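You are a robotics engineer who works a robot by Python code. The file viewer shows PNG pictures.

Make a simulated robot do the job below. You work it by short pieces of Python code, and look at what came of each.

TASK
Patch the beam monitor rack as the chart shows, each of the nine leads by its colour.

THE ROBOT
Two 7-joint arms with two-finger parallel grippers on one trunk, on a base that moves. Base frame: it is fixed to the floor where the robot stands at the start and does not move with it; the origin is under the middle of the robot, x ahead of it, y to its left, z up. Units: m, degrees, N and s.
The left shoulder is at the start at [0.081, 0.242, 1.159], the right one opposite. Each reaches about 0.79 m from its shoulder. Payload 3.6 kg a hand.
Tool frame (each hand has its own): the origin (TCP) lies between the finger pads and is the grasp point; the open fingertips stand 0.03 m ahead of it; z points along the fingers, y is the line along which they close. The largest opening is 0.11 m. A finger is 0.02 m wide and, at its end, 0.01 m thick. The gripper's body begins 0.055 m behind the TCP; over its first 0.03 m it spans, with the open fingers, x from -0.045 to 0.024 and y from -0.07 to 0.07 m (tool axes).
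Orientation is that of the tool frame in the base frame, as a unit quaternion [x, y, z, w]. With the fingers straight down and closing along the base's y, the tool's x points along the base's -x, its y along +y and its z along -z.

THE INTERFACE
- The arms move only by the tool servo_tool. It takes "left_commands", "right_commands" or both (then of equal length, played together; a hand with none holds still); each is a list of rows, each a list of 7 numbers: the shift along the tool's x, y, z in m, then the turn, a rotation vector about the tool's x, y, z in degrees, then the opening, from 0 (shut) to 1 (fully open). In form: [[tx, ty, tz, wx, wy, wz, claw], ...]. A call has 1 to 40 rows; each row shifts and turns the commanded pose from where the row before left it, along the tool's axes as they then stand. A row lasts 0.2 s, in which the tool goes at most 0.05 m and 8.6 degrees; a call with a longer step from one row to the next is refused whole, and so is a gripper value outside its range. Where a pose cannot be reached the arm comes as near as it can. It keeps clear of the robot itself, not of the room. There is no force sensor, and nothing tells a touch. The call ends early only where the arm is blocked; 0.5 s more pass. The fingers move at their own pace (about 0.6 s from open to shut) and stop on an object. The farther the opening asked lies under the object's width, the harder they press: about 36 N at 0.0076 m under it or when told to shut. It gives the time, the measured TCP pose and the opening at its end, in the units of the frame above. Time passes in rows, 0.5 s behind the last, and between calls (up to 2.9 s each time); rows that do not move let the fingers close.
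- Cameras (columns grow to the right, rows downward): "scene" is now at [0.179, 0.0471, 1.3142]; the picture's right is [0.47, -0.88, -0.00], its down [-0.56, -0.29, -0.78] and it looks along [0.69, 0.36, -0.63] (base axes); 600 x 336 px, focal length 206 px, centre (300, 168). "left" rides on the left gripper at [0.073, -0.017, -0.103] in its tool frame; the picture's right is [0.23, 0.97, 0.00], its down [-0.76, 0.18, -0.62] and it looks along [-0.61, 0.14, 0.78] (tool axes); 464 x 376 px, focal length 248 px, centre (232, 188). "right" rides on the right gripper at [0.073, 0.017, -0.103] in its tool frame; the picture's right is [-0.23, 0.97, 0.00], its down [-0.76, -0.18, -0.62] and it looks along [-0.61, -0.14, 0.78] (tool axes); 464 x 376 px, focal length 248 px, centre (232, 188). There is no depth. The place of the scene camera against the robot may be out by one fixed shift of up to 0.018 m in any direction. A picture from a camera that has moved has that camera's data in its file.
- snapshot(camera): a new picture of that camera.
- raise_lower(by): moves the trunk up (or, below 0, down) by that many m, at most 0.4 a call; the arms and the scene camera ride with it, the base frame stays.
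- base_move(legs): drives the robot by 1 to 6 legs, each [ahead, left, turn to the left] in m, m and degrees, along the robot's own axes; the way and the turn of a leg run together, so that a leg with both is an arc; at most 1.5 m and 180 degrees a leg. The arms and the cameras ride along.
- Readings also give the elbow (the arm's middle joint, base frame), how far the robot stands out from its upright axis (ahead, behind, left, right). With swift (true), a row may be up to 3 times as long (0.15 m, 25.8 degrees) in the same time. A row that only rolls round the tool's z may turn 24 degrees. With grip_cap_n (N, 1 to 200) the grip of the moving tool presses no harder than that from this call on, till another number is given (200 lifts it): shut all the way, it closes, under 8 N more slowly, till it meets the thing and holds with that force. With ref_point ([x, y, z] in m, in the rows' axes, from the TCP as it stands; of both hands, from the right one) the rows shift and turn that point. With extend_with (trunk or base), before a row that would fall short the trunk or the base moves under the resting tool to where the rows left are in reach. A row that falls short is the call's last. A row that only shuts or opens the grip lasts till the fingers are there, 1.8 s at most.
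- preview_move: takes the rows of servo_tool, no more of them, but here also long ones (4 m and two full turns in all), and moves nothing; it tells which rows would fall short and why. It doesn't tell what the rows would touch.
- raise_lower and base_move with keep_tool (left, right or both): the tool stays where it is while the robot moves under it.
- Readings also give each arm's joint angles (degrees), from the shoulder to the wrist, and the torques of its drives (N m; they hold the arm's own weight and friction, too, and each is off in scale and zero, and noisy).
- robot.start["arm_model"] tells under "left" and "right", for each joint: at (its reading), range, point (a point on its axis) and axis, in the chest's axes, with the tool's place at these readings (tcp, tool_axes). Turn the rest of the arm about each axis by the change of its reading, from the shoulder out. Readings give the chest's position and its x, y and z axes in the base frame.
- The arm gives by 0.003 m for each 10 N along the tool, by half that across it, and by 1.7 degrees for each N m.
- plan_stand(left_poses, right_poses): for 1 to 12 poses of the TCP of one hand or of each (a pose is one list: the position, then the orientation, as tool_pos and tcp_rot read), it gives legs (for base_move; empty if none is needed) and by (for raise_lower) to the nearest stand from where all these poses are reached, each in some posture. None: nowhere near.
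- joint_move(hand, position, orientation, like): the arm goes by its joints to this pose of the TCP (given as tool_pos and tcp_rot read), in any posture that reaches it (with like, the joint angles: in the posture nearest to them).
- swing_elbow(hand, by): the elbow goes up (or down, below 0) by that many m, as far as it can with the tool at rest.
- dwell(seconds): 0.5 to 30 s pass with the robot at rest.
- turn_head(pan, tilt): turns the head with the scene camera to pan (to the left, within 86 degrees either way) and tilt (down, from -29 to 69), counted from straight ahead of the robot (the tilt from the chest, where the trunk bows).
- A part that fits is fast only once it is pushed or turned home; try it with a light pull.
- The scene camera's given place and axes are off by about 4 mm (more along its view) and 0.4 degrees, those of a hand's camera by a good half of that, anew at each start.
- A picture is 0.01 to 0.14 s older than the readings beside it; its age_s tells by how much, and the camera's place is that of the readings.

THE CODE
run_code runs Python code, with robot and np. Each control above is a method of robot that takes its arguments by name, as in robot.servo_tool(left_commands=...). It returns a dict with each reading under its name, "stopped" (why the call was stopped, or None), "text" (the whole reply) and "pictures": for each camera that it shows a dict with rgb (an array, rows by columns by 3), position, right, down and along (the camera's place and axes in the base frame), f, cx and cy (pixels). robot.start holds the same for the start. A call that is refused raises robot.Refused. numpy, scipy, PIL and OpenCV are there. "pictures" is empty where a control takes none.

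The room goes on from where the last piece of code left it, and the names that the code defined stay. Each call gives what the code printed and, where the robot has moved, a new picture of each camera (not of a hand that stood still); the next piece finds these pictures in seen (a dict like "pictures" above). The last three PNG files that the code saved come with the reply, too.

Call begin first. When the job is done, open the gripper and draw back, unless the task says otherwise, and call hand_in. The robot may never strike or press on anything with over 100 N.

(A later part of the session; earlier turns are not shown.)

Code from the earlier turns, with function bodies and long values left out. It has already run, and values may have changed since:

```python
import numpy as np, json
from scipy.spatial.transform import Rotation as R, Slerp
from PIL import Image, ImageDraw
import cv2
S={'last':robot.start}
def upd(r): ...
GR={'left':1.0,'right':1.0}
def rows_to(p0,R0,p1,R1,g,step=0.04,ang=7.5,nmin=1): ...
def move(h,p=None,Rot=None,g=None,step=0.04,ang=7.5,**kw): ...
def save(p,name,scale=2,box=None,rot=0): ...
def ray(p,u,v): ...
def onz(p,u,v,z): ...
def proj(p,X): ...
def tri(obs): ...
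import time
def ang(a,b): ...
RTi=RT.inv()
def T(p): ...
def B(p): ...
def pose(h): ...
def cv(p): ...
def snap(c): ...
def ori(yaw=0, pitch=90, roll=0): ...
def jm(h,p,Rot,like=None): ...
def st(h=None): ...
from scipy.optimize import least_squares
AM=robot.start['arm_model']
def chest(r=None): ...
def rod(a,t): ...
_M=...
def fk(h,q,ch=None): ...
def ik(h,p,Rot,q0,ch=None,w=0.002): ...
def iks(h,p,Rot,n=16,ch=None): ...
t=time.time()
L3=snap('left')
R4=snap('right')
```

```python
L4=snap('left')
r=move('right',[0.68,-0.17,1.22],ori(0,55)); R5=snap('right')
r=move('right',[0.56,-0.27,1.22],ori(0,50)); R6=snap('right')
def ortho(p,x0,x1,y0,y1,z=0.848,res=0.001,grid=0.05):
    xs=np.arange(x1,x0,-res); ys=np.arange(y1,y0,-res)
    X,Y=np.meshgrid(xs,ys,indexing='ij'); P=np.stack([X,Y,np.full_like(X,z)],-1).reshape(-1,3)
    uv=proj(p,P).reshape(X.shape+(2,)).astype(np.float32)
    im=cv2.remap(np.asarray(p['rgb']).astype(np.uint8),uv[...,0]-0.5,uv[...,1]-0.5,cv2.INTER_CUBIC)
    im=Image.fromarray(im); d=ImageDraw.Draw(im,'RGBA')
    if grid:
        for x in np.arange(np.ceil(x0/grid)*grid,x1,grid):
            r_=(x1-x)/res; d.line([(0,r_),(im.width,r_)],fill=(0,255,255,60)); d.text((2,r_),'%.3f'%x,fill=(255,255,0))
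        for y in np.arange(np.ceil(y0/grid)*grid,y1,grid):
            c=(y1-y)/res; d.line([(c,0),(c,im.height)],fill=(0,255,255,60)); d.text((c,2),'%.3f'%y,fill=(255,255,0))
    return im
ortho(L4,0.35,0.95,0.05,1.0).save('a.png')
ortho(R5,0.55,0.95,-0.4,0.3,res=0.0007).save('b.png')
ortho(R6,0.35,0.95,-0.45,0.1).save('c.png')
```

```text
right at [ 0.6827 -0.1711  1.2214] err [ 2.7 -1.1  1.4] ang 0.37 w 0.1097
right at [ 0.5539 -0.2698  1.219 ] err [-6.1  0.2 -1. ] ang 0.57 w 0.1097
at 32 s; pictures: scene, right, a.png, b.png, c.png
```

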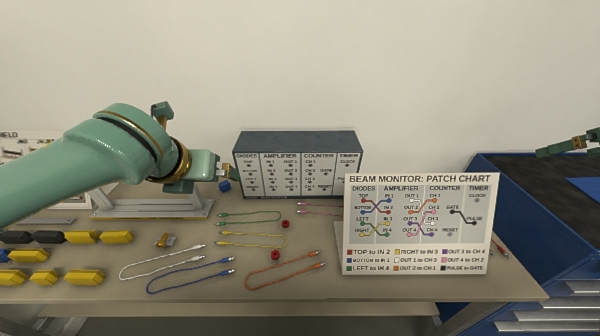

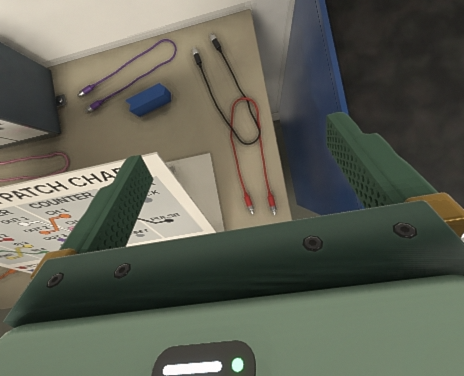

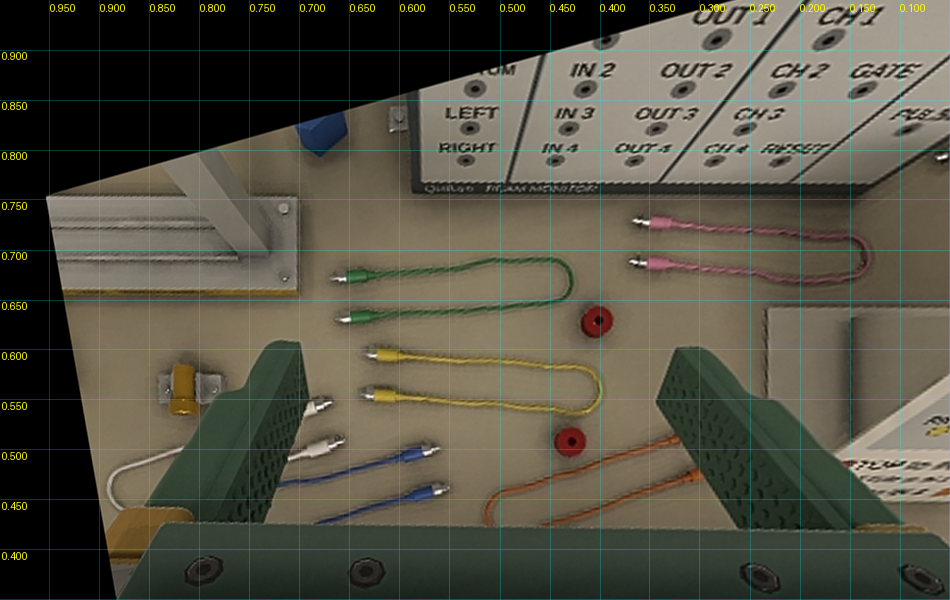

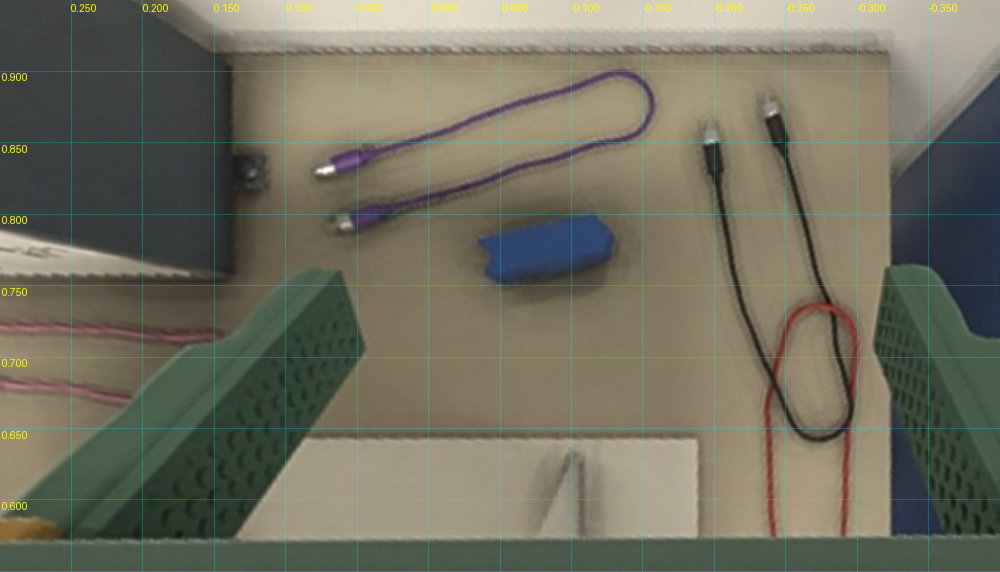

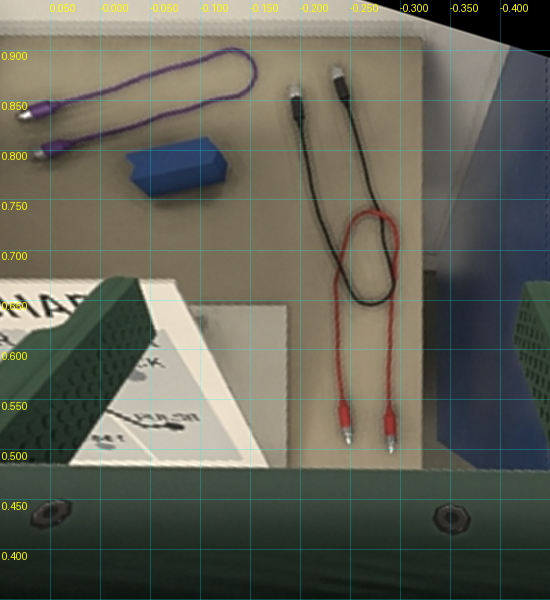

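```python
r=move('right',[0.42,0.05,1.25],ori(0,45))
r=move('left',[0.50,0.62,1.05],ori(0,50))
r=move('left',[0.50,0.62,0.93],ori(0,50)); r=move('left',[0.50,0.62,0.93],ori(0,50)); L5=snap('left')
r=move('left',[0.56,0.60,0.92],ori(0,45)); r=move('left',[0.56,0.60,0.92],ori(0,45)); L6=snap('left')
save(L5,'a.png',3,box=(0,0,464,260)); save(L6,'b.png',3,box=(0,0,464,260))
st()
```

```text
right at [0.4232 0.0531 1.2517] err [3.2 3.1 1.7] ang 0.27 w 0.1097
left at [0.5029 0.6202 1.0502] err [2.9 0.2 0.2] ang 0.39 w 0.1099
left at [0.4944 0.6176 0.9296] err [-5.6 -2.4 -0.4] ang 0.26 w 0.1099
left at [0.5002 0.6196 0.93  ] err [ 0.2 -0.4  0. ] ang 0.52 w 0.1099
left at [0.5614 0.5991 0.9202] err [ 1.4 -0.9  0.2] ang 0.17 w 0.1099
left at [0.5604 0.5999 0.9192] err [ 0.4 -0.1 -0.8] ang 0.17 w 0.1099
left [0.5604 0.5999 0.9192] z [ 0.7055  0.0017 -0.7087] w 0.1099 q [44.3, 44.2, -69.8, 95.0, 29.3, -61.3, -95.9] elbow [0.2269 0.7923 1.1338]
right [0.4232 0.0511 1.253 ] z [ 0.7084  0.002  -0.7058] w 0.1097 q [82.8, 78.4, -59.3, 142.1, 95.4, -99.8, -86.9] elbow [ 0.1432 -0.1882  1.3085]
base [0.0147 0.3542] 0.0 chest [0.0376 0.3553 1.3121] [0.572, 0.327, 0.514, 0.609] [-0.424, 0.339]
at 40 s; pictures: scene, right, left, a.png, b.png
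```

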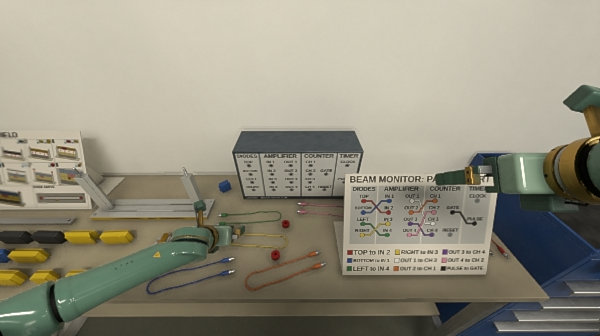

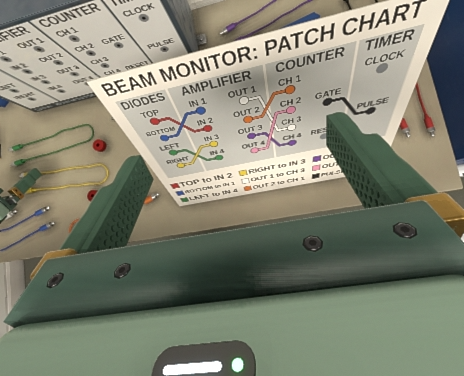

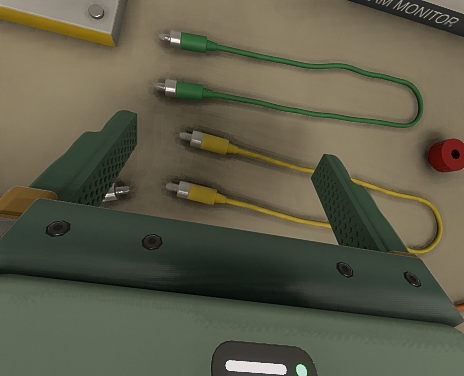

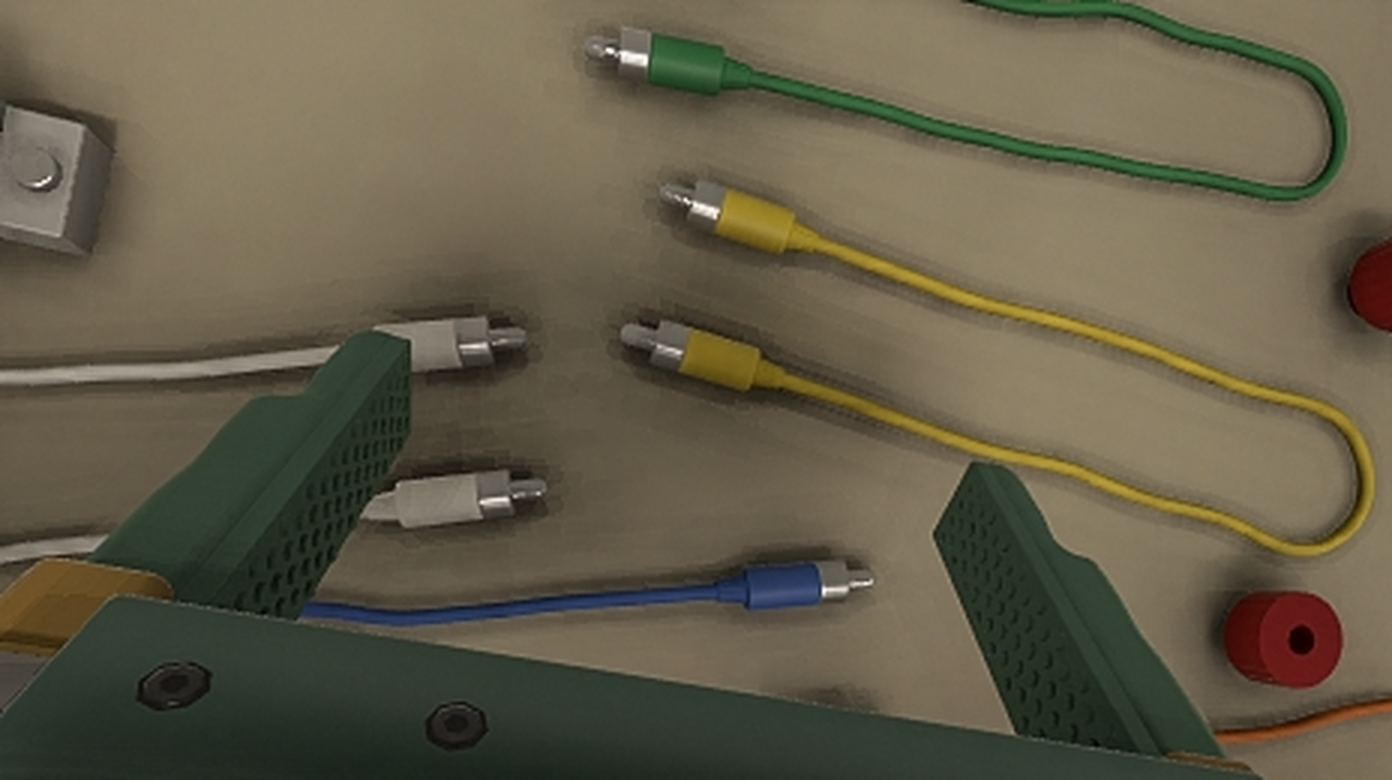

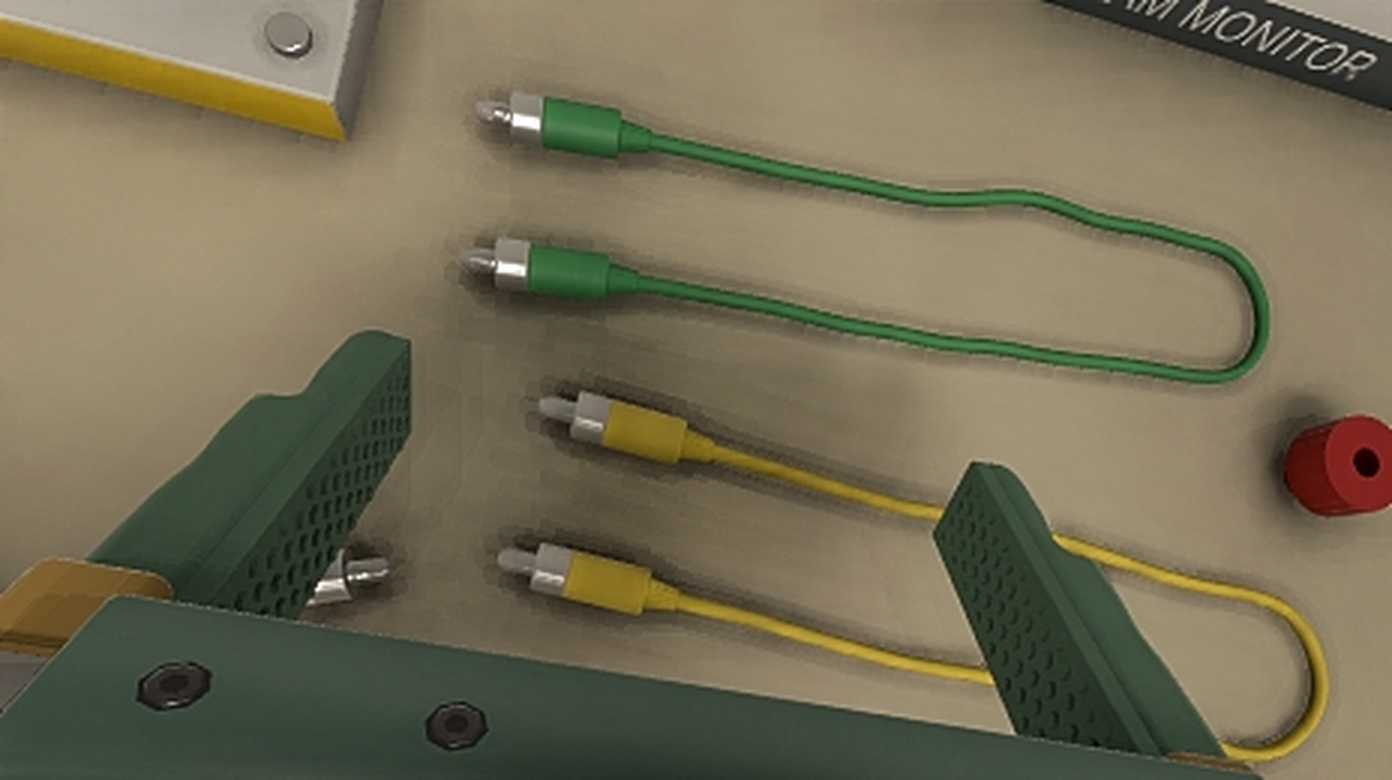

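```python
for n,a,b in [('gtip',(586,47),(461,257)),('gbodyfront',(649,58),(529,266)),('gback',(722,70),(608,277)),('ytip',(660,191),(541,406)),('yb',(720,212),(606,423)),('y2tip',(621,333),(499,558)),('y2b',(684,352),(568,574)),('y2back',(757,367),(646,593)),('wtip',(526,337),(388,569)),('red',(1301,640),None)]:
    if b: print(n,tri([(L5,a[0]/3,a[1]/3),(L6,b[0]/3,b[1]/3)]))
ortho(L6,0.53,0.70,0.55,0.72,z=0.852,res=0.0002,grid=0.01).save('a.png')
r=move('left',[0.60,0.52,1.02],ori(0,10)); r=move('left',[0.64,0.52,1.02],ori(0,5)); F1=snap('left')
r=move('left',[0.64,0.42,1.02],ori(0,5)); r=move('left',[0.64,0.42,1.02],ori(0,5)); F2=snap('left')
save(F1,'b.png',3,box=(0,0,464,260)); save(F2,'c.png',3,box=(0,0,464,260)); st()
```

```text
gtip (array([0.6258, 0.6622, 0.8612]), [array([-0.3, -0.4]), array([0.3, 0.3])])
gbodyfront (array([0.6272, 0.6458, 0.8617]), [array([-0.3, -0.4]), array([0.4, 0.4])])
gback (array([0.6285, 0.6264, 0.863 ]), [array([-0.3, -0.3]), array([0.3, 0.3])])
ytip (array([0.5928, 0.6366, 0.8621]), [array([-0.3, -0.3]), array([0.3, 0.2])])
yb (array([0.5922, 0.6202, 0.8607]), [array([-0.6, -0.5]), array([0.6, 0.5])])
y2tip (array([0.5548, 0.6398, 0.8585]), [array([-0.3, -0.3]), array([0.3, 0.2])])
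y2b (array([0.5538, 0.6227, 0.8581]), [array([-0.6, -0.4]), array([0.6, 0.4])])
y2back (array([0.5521, 0.6036, 0.8646]), [array([-0.6, -0.4]), array([0.6, 0.4])])
wtip (array([0.5475, 0.6634, 0.8613]), [array([-0.6, -0.5]), array([0.6, 0.4])])
left at [0.6008 0.5233 1.0205] err [0.8 3.3 0.5] ang 0.4 w 0.1099
left at [0.638  0.5225 1.0209] err [-2.   2.5  0.9] ang 0.14 w 0.1099
left at [0.6425 0.419  1.0206] err [ 2.5 -1.   0.6] ang 0.6 w 0.1099
left at [0.6404 0.4205 1.0203] err [0.4 0.5 0.3] ang 0.1 w 0.1099
left [0.6404 0.4205 1.0203] z [ 0.9961 -0.0007 -0.0882] w 0.1099 q [43.2, 12.9, -65.3, 75.6, -29.0, -62.6, -71.2] elbow [0.2641 0.6402 1.0836]
right [0.4237 0.0523 1.2527] z [ 0.7084  0.002  -0.7058] w 0.1097 q [82.8, 78.4, -59.3, 142.1, 95.4, -99.7, -86.9] elbow [ 0.1432 -0.1882  1.3085]
base [0.0147 0.3542] 0.0 chest [0.0379 0.3546 1.3116] [0.655, 0.327, 0.361, 0.609] [-0.424, 0.339]
at 44 s; pictures: scene, left, a.png, b.png, c.png
```

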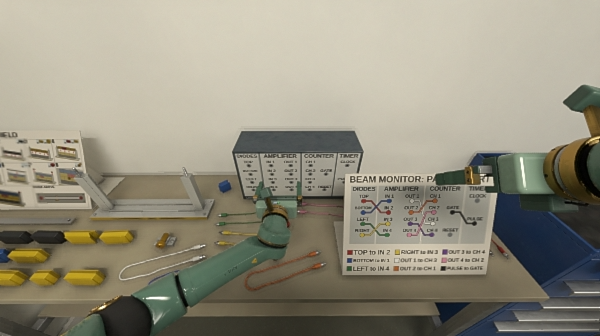

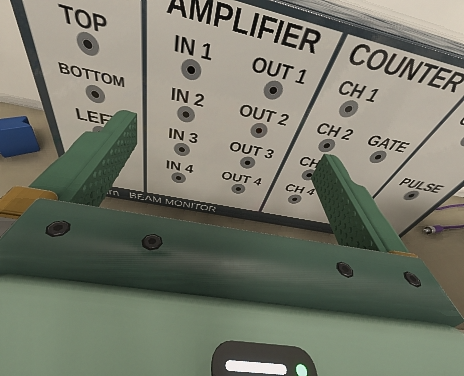

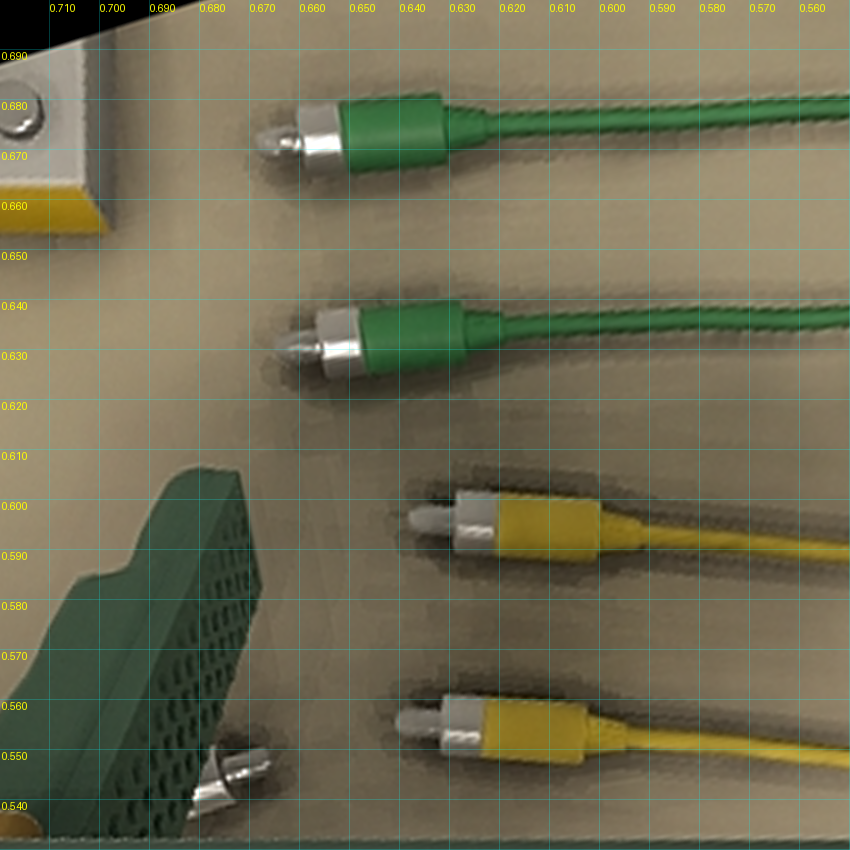

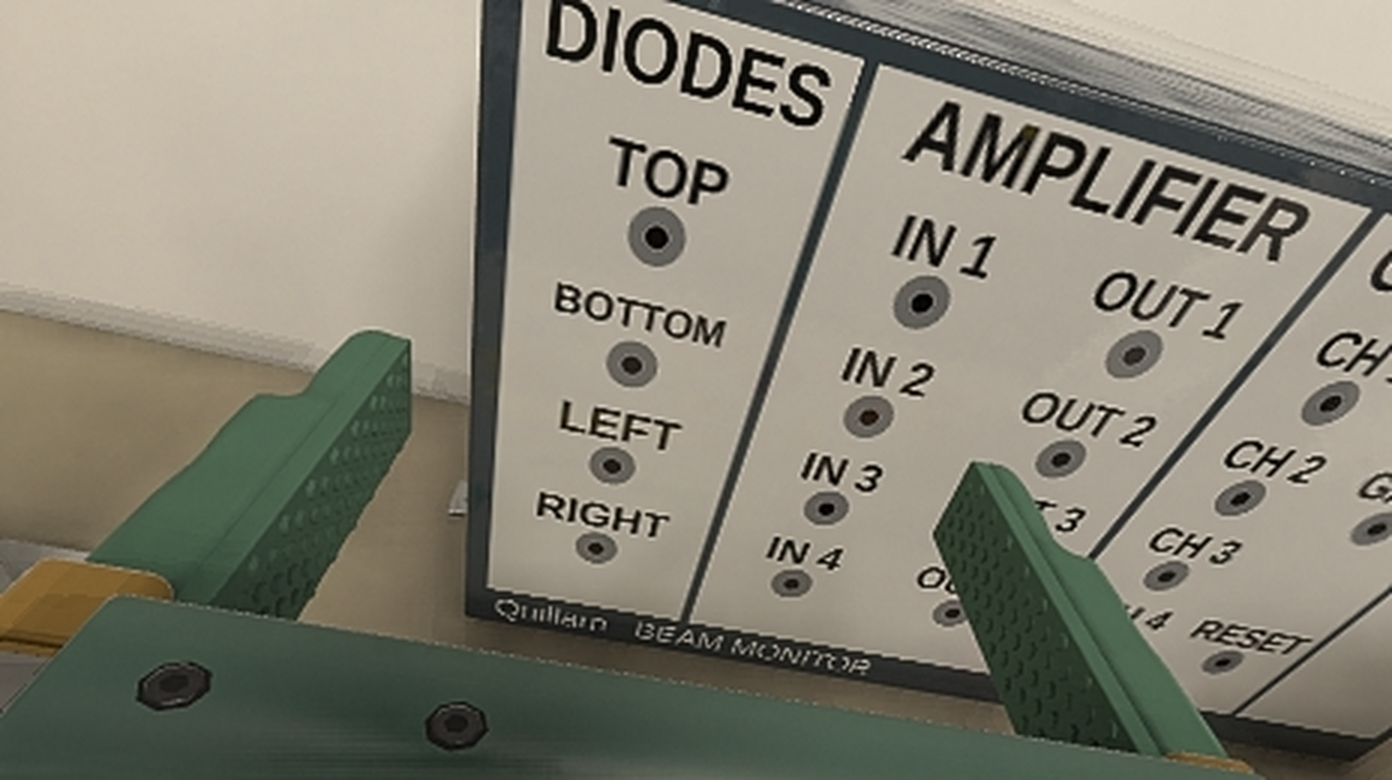

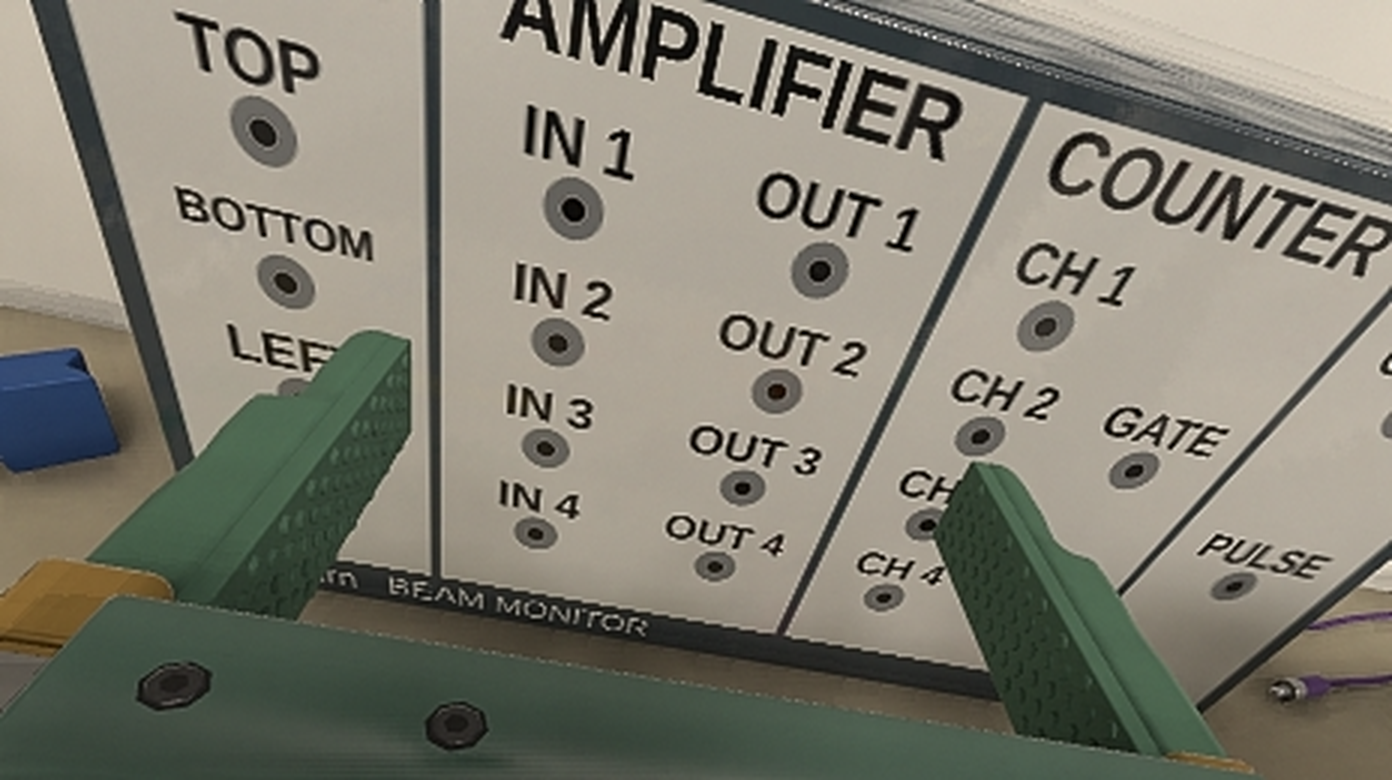

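```python
o1=dict(TOP=(656,237),BOTTOM=(632,365),IN1=(922,302),IN2=(869,417),IN3=(826,508),IN4=(792,583),OUT1=(1134,355),OUT2=(1060,459),CH1=(1330,403),CH2=(1240,498),CH3=(1166,576),GATE=(1377,528))
o2=dict(TOP=(263,132),BOTTOM=(286,283),IN1=(573,209),IN2=(558,343),IN3=(546,449),IN4=(535,534),OUT1=(819,271),OUT2=(777,391),CH1=(1045,327),CH2=(980,437),CH3=(927,525),GATE=(1133,471))
for k in o1: print(k,tri([(F1,o1[k][0]/3,o1[k][1]/3),(F2,o2[k][0]/3,o2[k][1]/3)]))
def onx(p,u,v,x):
    o,d=ray(p,u,v); return o+d*(x-o[0])/d[0]
print(onx(F2,1233/3,586/3,0.745),onx(F1,1222/3,662/3,0.745))
```

```text
TOP (array([0.7535, 0.5374, 1.0255]), [array([ 0.3, -1.3]), array([-0. ,  1.4])])
BOTTOM (array([0.7532, 0.5372, 0.9859]), [array([ 0.2, -1.1]), array([-0.1,  1.2])])
IN1 (array([0.7527, 0.4589, 1.0259]), [array([ 0.4, -1.1]), array([-0.2,  1.2])])
IN2 (array([0.753 , 0.4589, 0.986 ]), [array([ 0.3, -1.1]), array([-0.2,  1.1])])
IN3 (array([0.754 , 0.4589, 0.9458]), [array([ 0.2, -0.8]), array([-0.2,  0.9])])
IN4 (array([0.7527, 0.4592, 0.9073]), [array([ 0.1, -0.7]), array([-0.1,  0.7])])
OUT1 (array([0.7522, 0.39  , 1.0258]), [array([ 0.4, -1. ]), array([-0.3,  1.1])])
OUT2 (array([0.7535, 0.3896, 0.9859]), [array([ 0.4, -1.1]), array([-0.3,  1.2])])
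CH1 (array([0.752 , 0.3205, 1.026 ]), [array([ 0.4, -0.8]), array([-0.4,  0.9])])
CH2 (array([0.7528, 0.3199, 0.9862]), [array([ 0.3, -0.8]), array([-0.2,  0.8])])
CH3 (array([0.7531, 0.3199, 0.9465]), [array([ 0.2, -0.8]), array([-0.2,  0.9])])
GATE (array([0.7513, 0.2645, 0.9871]), [array([ 0.3, -0.7]), array([-0.3,  0.7])])
[0.745  0.2017 0.9539] [0.745  0.2729 0.9132]
at 44 s; pictures: none, as the robot has not moved
```

```python
XF=0.753
SOCK={}
for names,y in [(['TOP','BOTTOM','LEFT','RIGHT'],0.5375),(['IN1','IN2','IN3','IN4'],0.459),(['OUT1','OUT2','OUT3','OUT4'],0.390),(['CH1','CH2','CH3','CH4'],0.320),([None,'GATE',None,'RESET'],0.2645),(['CLOCK',None,'PULSE',None],0.191)]:
    for i,n in enumerate(names):
        if n: SOCK[n]=np.array([XF,y,1.026-0.04*i])
def facewarp(p,c,half,res,gray=True):
    n=int(round(half/res)); a=np.arange(-n,n+1)*res
    Z,Y=np.meshgrid(c[2]-a,c[1]-a,indexing='ij'); P=np.stack([np.full_like(Z,c[0]),Y,Z],-1).reshape(-1,3)
    uv=proj(p,P).reshape(Z.shape+(2,)).astype(np.float32)
    src=np.asarray(p['rgb']).astype(np.float32)
    if gray: src=src.mean(2)
    return cv2.remap(src,uv[...,0]-0.5,uv[...,1]-0.5,cv2.INTER_LINEAR),n
res=0.0003; nn=int(0.0100/res); a=np.arange(-nn,nn+1)*res; rr=np.hypot(*np.meshgrid(a,a))
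TPL=cv2.GaussianBlur(np.where(rr<0.0034,30,np.where(rr<0.0085,105,170)).astype(np.float32),(0,0),1.8)
def detect(p,search=0.006,thr=0.9,S_=None):
    out={}; H,W=np.asarray(p['rgb']).shape[:2]
    for k,c in (S_ or SOCK).items():
        if (c-p['position'])@p['along']<0.05: continue
        u,v=proj(p,c)
        if not(8<u<W-8 and 8<v<H-8): continue
        im,n=facewarp(p,c,0.0100+search,res)
        m=cv2.matchTemplate(im,TPL,cv2.TM_CCOEFF_NORMED); i,j=np.unravel_index(m.argmax(),m.shape)
        if m[i,j]<thr or i in(0,m.shape[0]-1) or j in(0,m.shape[1]-1): continue
        di=0.5*(m[i-1,j]-m[i+1,j])/(m[i-1,j]-2*m[i,j]+m[i+1,j]); dj=0.5*(m[i,j-1]-m[i,j+1])/(m[i,j-1]-2*m[i,j]+m[i,j+1])
        X=c+np.array([0,-(j+dj+nn-n)*res,-(i+di+nn-n)*res]); out[k]=(proj(p,X),float(m[i,j]),X)
    return out
for k,v in detect(F2,thr=0.7).items(): print(k,v[0]*3,round(v[1],3),(v[2]-SOCK[k])*1000)
CAL={'left':[F1,F2],'right':[]}
for p,o in [([0.64,0.40,1.05],(-15,10,15)),([0.66,0.45,1.0],(0,15,-25)),([0.66,0.50,0.97],(15,5,0)),([0.60,0.48,0.98],(-20,0,-20)),([0.69,0.47,1.0],(0,25,0)),([0.62,0.44,1.1],(10,20,30)),([0.68,0.40,1.03],(-30,20,0)),([0.68,0.53,1.03],(-10,15,40)),([0.56,0.45,1.05],(0,0,0)),([0.69,0.40,0.97],(-10,20,10))]:
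    move('left',p,ori(*o)); move('left',p,ori(*o)); f=snap('left'); CAL['left'].append(f); print(len(detect(f)))
```

```text
TOP [263.8497 132.879 ] 0.954 [ 0.     -0.6837  0.5612]
BOTTOM [286.023  283.1311] 0.952 [ 0.     -0.6292  1.1023]
IN1 [573.5396 209.8551] 0.954 [ 0.     -0.2755  0.5187]
IN2 [557.9814 343.4867] 0.958 [ 0.     -0.2118  1.0682]
IN3 [545.677  448.8345] 0.957 [ 0.     -0.1352  1.6327]
IN4 [535.5717 533.8392] 0.956 [0.     0.0057 2.2909]
OUT1 [819.6756 271.2759] 0.955 [ 0.     -0.3746  0.417 ]
OUT2 [776.898  392.1165] 0.956 [ 0.     -0.2824  1.0225]
OUT3 [742.7952 488.3273] 0.953 [ 0.     -0.1752  1.6685]
OUT4 [714.9866 566.9484] 0.956 [ 0.     -0.0902  2.25  ]
CH1 [1045.7011  327.3568] 0.953 [ 0.     -0.1865  0.4037]
CH2 [980.5867 436.2869] 0.924 [ 0.     -0.0551  1.3585]
CH4 [883.9005 597.9609] 0.954 [0.     0.2279 2.294 ]
GATE [1133.9607  471.2753] 0.95 [ 0.     -1.4926  0.9969]
PULSE [1233.3422  587.247 ] 0.951 [0.     0.7067 1.4702]
left at [0.6395 0.3997 1.0477] err [-0.5 -0.3 -2.3] ang 0.49 w 0.1099
left at [0.6403 0.3994 1.0511] err [ 0.3 -0.6  1.1] ang 0.35 w 0.1099
14
left at [0.6615 0.4477 1.    ] err [ 1.5 -2.3  0. ] ang 0.26 w 0.1099
left at [0.6595 0.4497 1.    ] err [-0.5 -0.3  0. ] ang 0.35 w 0.1099
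14
left at [0.6601 0.5009 0.9714] err [0.1 0.9 1.4] ang 0.48 w 0.1099
left at [0.6607 0.5    0.9698] err [ 0.7  0.  -0.2] ang 0.56 w 0.1099
10
left at [0.597  0.4807 0.9794] err [-3.   0.7 -0.6] ang 0.36 w 0.1099
left at [0.6011 0.48   0.9817] err [ 1.1 -0.   1.7] ang 0.62 w 0.1099
17
left at [0.6892 0.4709 0.998 ] err [-0.8  0.9 -2. ] ang 0.43 w 0.1099
left at [0.6905 0.4708 0.9987] err [ 0.5  0.8 -1.3] ang 0.44 w 0.1099
12
left at [0.6188 0.4386 1.0988] err [-1.2 -1.4 -1.2] ang 0.34 w 0.1099
left at [0.6209 0.4401 1.1022] err [0.9 0.1 2.2] ang 0.22 w 0.1099
16
left at [0.6813 0.4013 1.03  ] err [1.3 1.3 0. ] ang 0.35 w 0.1099
left at [0.6796 0.3993 1.0296] err [-0.4 -0.7 -0.4] ang 0.3 w 0.1099
14
left at [0.6814 0.5279 1.0313] err [ 1.4 -2.1  1.3] ang 0.38 w 0.1099
left at [0.6796 0.5318 1.0306] err [-0.4  1.8  0.6] ang 0.22 w 0.1099
10
left at [0.5616 0.4482 1.0486] err [ 1.6 -1.8 -1.4] ang 0.28 w 0.1099
left at [0.56   0.4513 1.049 ] err [ 0.   1.3 -1. ] ang 0.34 w 0.1099
19
left at [0.6891 0.4003 0.9692] err [-0.9  0.3 -0.8] ang 0.38 w 0.1099
left at [0.69   0.399  0.9713] err [ 0.  -1.   1.3] ang 0.35 w 0.1099
10
at 65 s; pictures: scene, left
```

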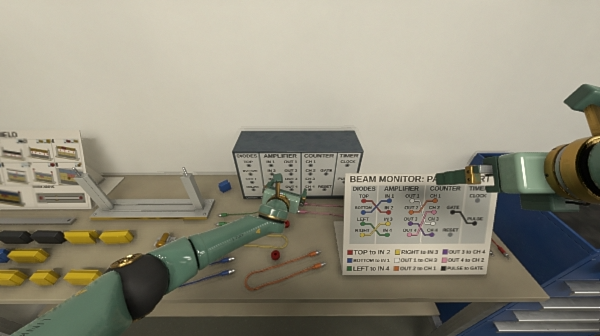

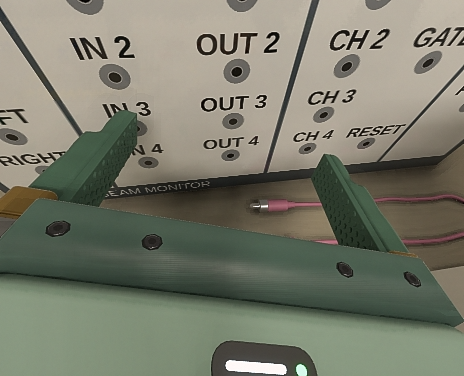

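```python
def camR(p): 
    M=np.array([p['right'],p['down'],p['along']]).T; return R.from_matrix(M).as_matrix()
def mount(p):
    t,Q=p['tool']; return Q.inv().apply(p['position']-t),Q.inv().as_matrix()@camR(p)
ms=[mount(p) for p in CAL['left']]
print(np.mean([m[0] for m in ms],0),np.std([m[0] for m in ms],0)); print(np.degrees(np.std([R.from_matrix(m[1]@ms[0][1].T).as_rotvec() for m in ms],0)))
COLS=[['TOP','BOTTOM','LEFT','RIGHT'],['IN1','IN2','IN3','IN4'],['OUT1','OUT2','OUT3','OUT4'],['CH1','CH2','CH3','CH4'],[None,'GATE',None,'RESET'],['CLOCK',None,'PULSE',None]]
def grid(g):
    o={}
    for c,names in enumerate(COLS):
        for i,n in enumerate(names):
            if n: o[n]=np.array([g[0]+g[1]*(g[4+c]-0.4),g[4+c],g[2]-g[3]*i])
    return o
def bundle(CAL,g0):
    hs=[h for h in CAL if CAL[h]]; views=[(h,p,detect(p)) for h in hs for p in CAL[h]]
    M0={h:(np.mean([mount(p)[0] for p in CAL[h]],0),R.from_matrix([mount(p)[1] for p in CAL[h]]).mean().as_matrix()) for h in hs}
    x0=np.r_[g0,np.zeros(8*len(hs)),np.zeros(6*len(views))]; n0=10+8*len(hs)
    def f(x,sep=False):
        G=grid(x[:10]); rs=[]; pr=[]
        for i,(h,p,d) in enumerate(views):
            e=x[10+8*hs.index(h):][:8]; nz=x[n0+6*i:][:6]
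            t,Q=p['tool']; t=t+nz[:3]; Q=(R.from_rotvec(nz[3:])*Q).as_matrix()
            c=t+Q@(M0[h][0]+e[:3]); C=Q@R.from_rotvec(e[3:6]).as_matrix()@M0[h][1]
            X=(np.array([G[k] for k in d])-c)@C; n=X[:,:2]/X[:,2:]; n=n*(1+e[7]*(n**2).sum(1,keepdims=True))
            uv=n*(p['f']+e[6])+[p['cx'],p['cy']]
            rs.append((uv-np.array([d[k][0] for k in d])).ravel()/0.1); pr+= [nz[:3]/0.0006,nz[3:]/np.radians(0.2)]
        for j in range(len(hs)):
            e=x[10+8*j:][:8]; pr+=[e[:3]/0.002,e[3:6]/np.radians(0.3),[e[6]/2,e[7]/0.02]]
        if sep: return np.concatenate(rs)*0.1
        return np.concatenate(rs+pr)
    s=least_squares(f,x0,x_scale='jac',loss='soft_l1',f_scale=2.5); x=s.x
    sd=np.sqrt(np.diag(np.linalg.inv(s.jac.T@s.jac)))
    print('rms px',np.sqrt(np.mean(f(x,True)**2)),'grid',x[:10],sd[:10]*1000)
    out={}
    for j,h in enumerate(hs):
        e=x[10+8*j:][:8]; print(h,'dpos',e[:3]*1000,'+-',sd[10+8*j:][:3]*1000,'drot',np.degrees(e[3:6]),'df,k',e[6:],sd[10+8*j:][6:8])
        out[h]=(M0[h][0]+e[:3],R.from_rotvec(e[3:6]).as_matrix()@M0[h][1])
    nz=x[n0:].reshape(-1,6); print('noise',nz[:,:3].std(0)*1000,np.degrees(nz[:,3:].std(0)))
    return x[:10],out
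g,MNT=bundle(CAL,[0.753,0,1.026,0.04,0.5375,0.459,0.39,0.32,0.2645,0.191])
```

```text
[ 0.0719 -0.0175 -0.1032] [0.0007 0.001  0.0011]
[0.1024 0.0701 0.0835]
rms px 0.05467896089715837 grid [ 0.7557 -0.0016  1.0253  0.04    0.537   0.458   0.3879  0.3169  0.2589
  0.186 ] [0.8711 2.2224 0.5818 0.1187 0.6968 0.6095 0.6011 0.6631 0.7595 0.9249]
left dpos [ 1.3804 -0.0833  0.7527] +- [0.6282 0.6012 0.7761] drot [-0.0852 -0.0502 -0.1377] df,k [0.0928 0.0001] [0.2044 0.0005]
noise [0.677  0.5518 0.767 ] [0.0682 0.0811 0.118 ]
at 65 s; pictures: none, as the robot has not moved
```

```python
SOCK=grid(g)
def setcam(p,c,C):
    q=dict(p); q['position']=c; q['right'],q['down'],q['along']=C.T; return q
def fix(p,h):
    t,Q=p['tool']; return setcam(p,t+Q.apply(MNT[h][0]),Q.as_matrix()@MNT[h][1])
def pnp(p,h,minn=1,thr=0.92,verbose=False):
    p=fix(p,h); d=detect(p,thr=thr)
    if len(d)<minn: p['n']=0; return p
    t,Q=p['tool']; W=np.array([SOCK[k] for k in d]); U=np.array([d[k][0] for k in d])
    def f(x):
        Q2=(R.from_rotvec(x[3:])*Q).as_matrix(); c=t+x[:3]+Q2@MNT[h][0]; X=(W-c)@(Q2@MNT[h][1])
        return np.r_[((X[:,:2]/X[:,2:]*p['f']+[p['cx'],p['cy']])-U).ravel()/0.1,x[:3]/0.0009,x[3:]/np.radians(0.13)]
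    s=least_squares(f,np.zeros(6),x_scale=0.001,loss='soft_l1',f_scale=2.5); x=s.x
    q=dict(p); q['tool0']=p['tool']; q['tool']=(t+x[:3],R.from_rotvec(x[3:])*Q); q=fix(q,h); q['n']=len(d)
    if verbose: print('pnp n',len(d),'dt',np.round(x[:3]*1000,1),'dr',np.round(np.degrees(x[3:]),2),'rms',round(float(np.sqrt(np.mean(s.fun[:-6]**2))*0.1),2))
    return q
for p in CAL['left']:
    q=pnp(p,'left',verbose=True); print('    cam reported-true',np.round((p['position']-q['position'])*1000,1))
def look(h,v=False): return pnp(snap(h),h,verbose=v)
print('settle test')
print(look('left')['tool'][0])
for rows in ([[0,0,0,0,0,0,1]],[[0,0,0,0,0,0,1]],[[0,0,0,0,0,0,1]],[[0,0,-0.002,0,0,0,1]],[[0,0,-0.002,0,0,0,1]],[[0,0,-0.04,0,0,0,1]]*3):
    upd(robot.servo_tool(left_commands=rows)); print(pose('left')[0],look('left')['tool'][0],chest()[0])
for i in range(2):
    upd(robot.dwell(seconds=1)); print(pose('left')[0],look('left')['tool'][0],chest()[0])
```

```text
pnp n 14 dt [ 1.5 -0.1  0.1] dr [-0.06  0.05  0.06] rms 0.02
    cam reported-true [-1.4 -0.  -1.5]
pnp n 15 dt [-0.  -0.4 -1.1] dr [-0.03  0.06 -0.03] rms 0.06
    cam reported-true [ 0.1  0.5 -0.3]
pnp n 14 dt [ 0.1  0.2 -1.3] dr [-0.08 -0.09 -0.25] rms 0.03
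    cam reported-true [-1.6  0.3  1. ]
pnp n 14 dt [-0.5 -0.2  1.1] dr [ 0.04 -0.09 -0.05] rms 0.03
    cam reported-true [-2.1  0.7 -2.1]
pnp n 10 dt [-1.   1.1  0.1] dr [-0.03  0.18 -0.22] rms 0.04
    cam reported-true [-0.8 -0.5 -2.5]
pnp n 17 dt [ 0.1 -0.5 -0.2] dr [-0.06  0.    0.06] rms 0.03
    cam reported-true [-1.9 -0.7 -0.8]
pnp n 12 dt [0.5 0.3 0.5] dr [0.15 0.07 0.06] rms 0.11
    cam reported-true [-0.4  0.  -1.3]
pnp n 16 dt [-0.6 -0.3 -0.8] dr [ 0.11 -0.04  0.13] rms 0.03
    cam reported-true [-0.1  0.7 -1.8]
pnp n 14 dt [0.7 0.3 0.4] dr [ 0.   -0.02  0.08] rms 0.05
    cam reported-true [-0.9  1.3 -1.1]
pnp n 10 dt [ 0.7 -0.7  0.1] dr [-0.06  0.03 -0.04] rms 0.03
    cam reported-true [-1.   0.4 -2.1]
pnp n 19 dt [-0.7 -0.7  1.2] dr [ 0.01 -0.02  0.07] rms 0.03
    cam reported-true [-2.2 -0.2 -1.2]
pnp n 10 dt [-0.1  0.8 -0.8] dr [-0.02  0.    0.04] rms 0.04
    cam reported-true [-1.3 -0.4 -1.1]
settle test
[0.6899 0.3998 0.9705]
[0.6901 0.3988 0.9713] [0.6901 0.3994 0.9707] [0.0374 0.3547 1.3108]
[0.6901 0.3988 0.9713] [0.69   0.3995 0.9708] [0.0374 0.3547 1.3108]
[0.69   0.3988 0.9713] [0.69   0.3995 0.9707] [0.0374 0.3547 1.3108]
[0.6873 0.4    0.9707] [0.6886 0.4001 0.9714] [0.0373 0.3548 1.3108]
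[0.6857 0.4012 0.9725] [0.6864 0.4012 0.972 ] [0.0373 0.3548 1.3108]
[0.5735 0.4186 1.0122] [0.5737 0.4191 1.013 ] [0.0371 0.355  1.3106]
[0.5754 0.4184 1.0135] [0.575  0.4187 1.0126] [0.0374 0.3548 1.3106]
[0.5754 0.4184 1.0135] [0.575  0.4187 1.0126] [0.0374 0.3548 1.3106]
at 70 s; pictures: scene, left
```

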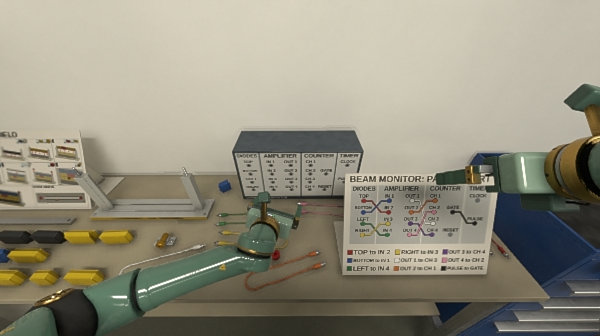

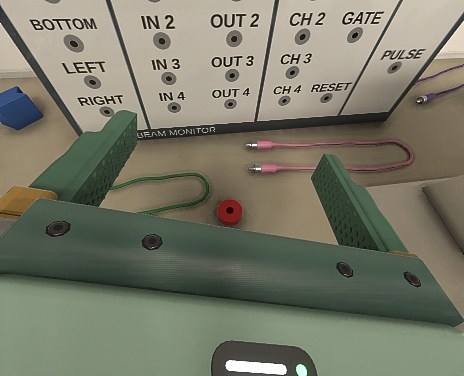

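```python
XF=g[0]
def fuse(p,h):
    # average the two independent noisy readings of the hand's pose
    t,Q=p['tool']; m=np.mean([mount(x)[0] for x in CAL[h]],0) if CAL[h] else None
    q=dict(p); q['tool']=((t+p['position']-Q.apply(M0P[h]))/2,Q); return q
M0P={'left':np.mean([mount(x)[0] for x in CAL['left']],0),'right':np.array([0.073,0.017,-0.103])}
def look(h,v=False): return pnp(fuse(snap(h),h),h,verbose=v)
A=look('left'); Bq=pnp(CAL['left'][-1],'left'); C=pnp(CAL['left'][5],'left')
im,n=facewarp(A,np.array([XF,0.36,0.90]),0.07,0.0002,False); im=Image.fromarray(im.astype(np.uint8)); d=ImageDraw.Draw(im)
for z in np.arange(0.84,0.88,0.005): rr_=n-(z-0.90)/0.0002; d.line([(0,rr_),(40,rr_)],fill='yellow'); d.text((42,rr_-5),'%.3f'%z,fill='yellow')
im.save('a.png')
ims=[ortho(x,0.67,0.75,0.30,0.39,z=0.860,res=0.0002,grid=0.01) for x in (A,Bq,C)]
def hcat(ims,name):
    W=sum(i.width for i in ims);H=max(i.height for i in ims);o=Image.new('RGB',(W,H));x=0
    for i in ims:o.paste(i,(x,0));x+=i.width
    o.save(name)
hcat(ims,'b.png')
def toolray(h,u,v,p): 
    d=MNT[h][1]@np.array([(u-p['cx'])/p['f'],(v-p['cy'])/p['f'],1]); return MNT[h][0],d
for u,v,y in [(411/3,339/3,-0.055),(411/3,430/3,-0.055),(972/3,463/3,0.055),(934/3,533/3,0.055),(302/3,618/3,-0.055),(1012/3,735/3,0.055)]:
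    o,d=toolray('left',u,v,A); print(o+d*(y-o[1])/d[1])
```

```text
[ 0.0119 -0.055   0.0257]
[-0.0066 -0.055   0.0255]
[0.0101 0.055  0.0283]
[-0.0081  0.055   0.0284]
[-0.0084 -0.055  -0.0257]
[-0.0097  0.055  -0.0251]
at 70 s; pictures: a.png, b.png
```

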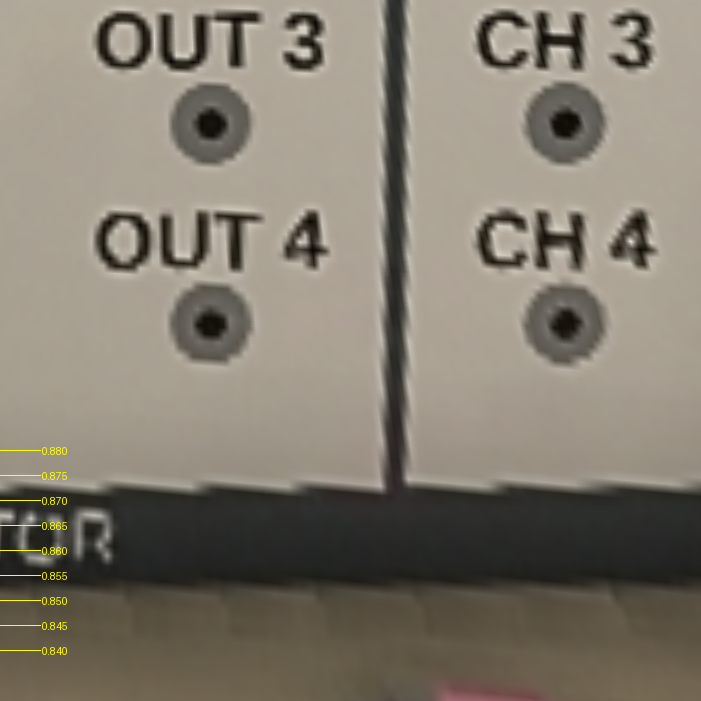

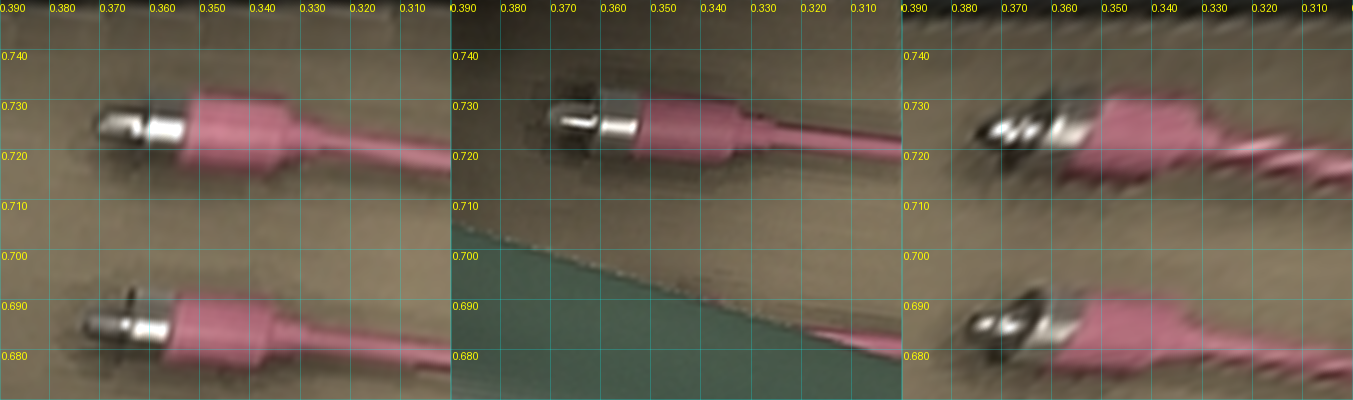

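```python
ZT=0.8528; ZP=0.8589
def grip(h,g_,n=1,**kw):
    GR[h]=g_; r=upd(robot.servo_tool(**{h+'_commands':[[0,0,0,0,0,0,g_]]*n},**kw)); return r[h+'_width']
FP=[]
for g_ in (0.5,0.3,0.11):
    w=grip('left',g_); upd(robot.dwell(seconds=0.5)); p=look('left'); FP.append((S['last']['left_width'],p)); print(S['last']['left_width'])
def crop(p,box,s): return Image.fromarray(np.asarray(p['rgb']).astype(np.uint8)).crop(box).resize(((box[2]-box[0])*s,(box[3]-box[1])*s),Image.BICUBIC)
def tp(h,X,p):
    X=(np.array(X)-MNT[h][0])@MNT[h][1]; return X[...,:2]/X[...,2:]*p['f']+[p['cx'],p['cy']]
ims=[]
for w,p in FP[1:]:
    box=(190,110,310,220); im=crop(p,box,6); d=ImageDraw.Draw(im)
    for sy in(-1,1):
        for x in(-0.009,0.009):
            u,v=(tp('left',[x,sy*w/2,0.028],p)-box[:2])*6; d.ellipse([u-2,v-2,u+2,v+2],fill='red')
    ims.append(im)
hcat(ims,'a.png')
print('yaw 90');iks('left',[0.555,0.59,0.88],ori(90,45),n=10)
print('yaw -80');iks('left',[0.46,0.6,0.88],ori(-80,45),n=10)
print('ins');iks('left',[0.72,0.5,0.95],ori(0,45),n=10)
st()
```

```text
0.0554
0.0332
0.0125
yaw 90
[  71.   -2. -124.   29. -140.  101.  105.] margin 21 elbow [0.338  0.5606 1.1746]
[ 50.  -8. -24.  29. 113. 113.  77.] margin 15 elbow [0.2976 0.5402 1.1163]
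[ 74. -23. 139.  29. -30.  76. 103.] margin 0 elbow [0.3269 0.4912 1.189 ]
[  58.   -0.  -73.   29.   58. -115.  -15.] margin 23 elbow [0.3181 0.5667 1.1382]
[  49.   -9.  -18.   29.    1. -112.  -31.] margin 14 elbow [0.2957 0.5354 1.1155]
[  53.   -4.  -46.   29.   31. -116.  -22.] margin 19 elbow [0.3058 0.555  1.123 ]
yaw -80
[ 37.  51. -61.  79. -86.  58. -97.] margin 65 elbow [0.1906 0.822  1.1376]
[  66.   53. -106.   79.  -47.   40. -109.] margin 41 elbow [0.2405 0.828  1.2045]
[ 50. -22.  81.  79. 103. 142. 167.] margin 1 elbow [0.2778 0.508  1.1051]
[  28.  -11.   44.   79.   74. -144.  126.] margin 12 elbow [0.2069 0.5577 1.037 ]
[  76.  -16.  123.   79.  -21. -112.   57.] margin 7 elbow [0.345  0.5325 1.2026]
ins
[  76.   10. -107.   41. -143.   38.   56.] margin 21 elbow [0.353  0.6199 1.208 ]
[ 50. -11.   2.  41. 151.  51.  -4.] margin 12 elbow [0.3011 0.5384 1.1213]
[ 85. -23. 139.  41. -92. -10. 142.] margin 0 elbow [0.3458 0.4913 1.2462]
[  67.   10.  -82.   41.   45.  -45. -114.] margin 33 elbow [0.3401 0.6223 1.1768]
[  54.    2.  -36.   41.   21.  -52. -135.] margin 25 elbow [0.3148 0.5909 1.1309]
left [0.5754 0.4176 1.0125] z [ 0.9237 -0.1656 -0.3454] w 0.0125 q [47.6, 26.1, -74.9, 98.3, 0.8, -69.1, -92.0] elbow [0.268  0.7061 1.1057]
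right [0.4237 0.0506 1.2522] z [ 0.7084  0.002  -0.7058] w 0.1097 q [83.0, 78.3, -59.2, 142.1, 95.7, -100.0, -86.9] elbow [ 0.1441 -0.1861  1.3093]
base [0.0147 0.3542] 0.0 chest [0.0374 0.3548 1.3106] [0.593, 0.327, 0.421, 0.61] [-0.424, 0.339]
at 74 s; pictures: scene, left, a.png
```

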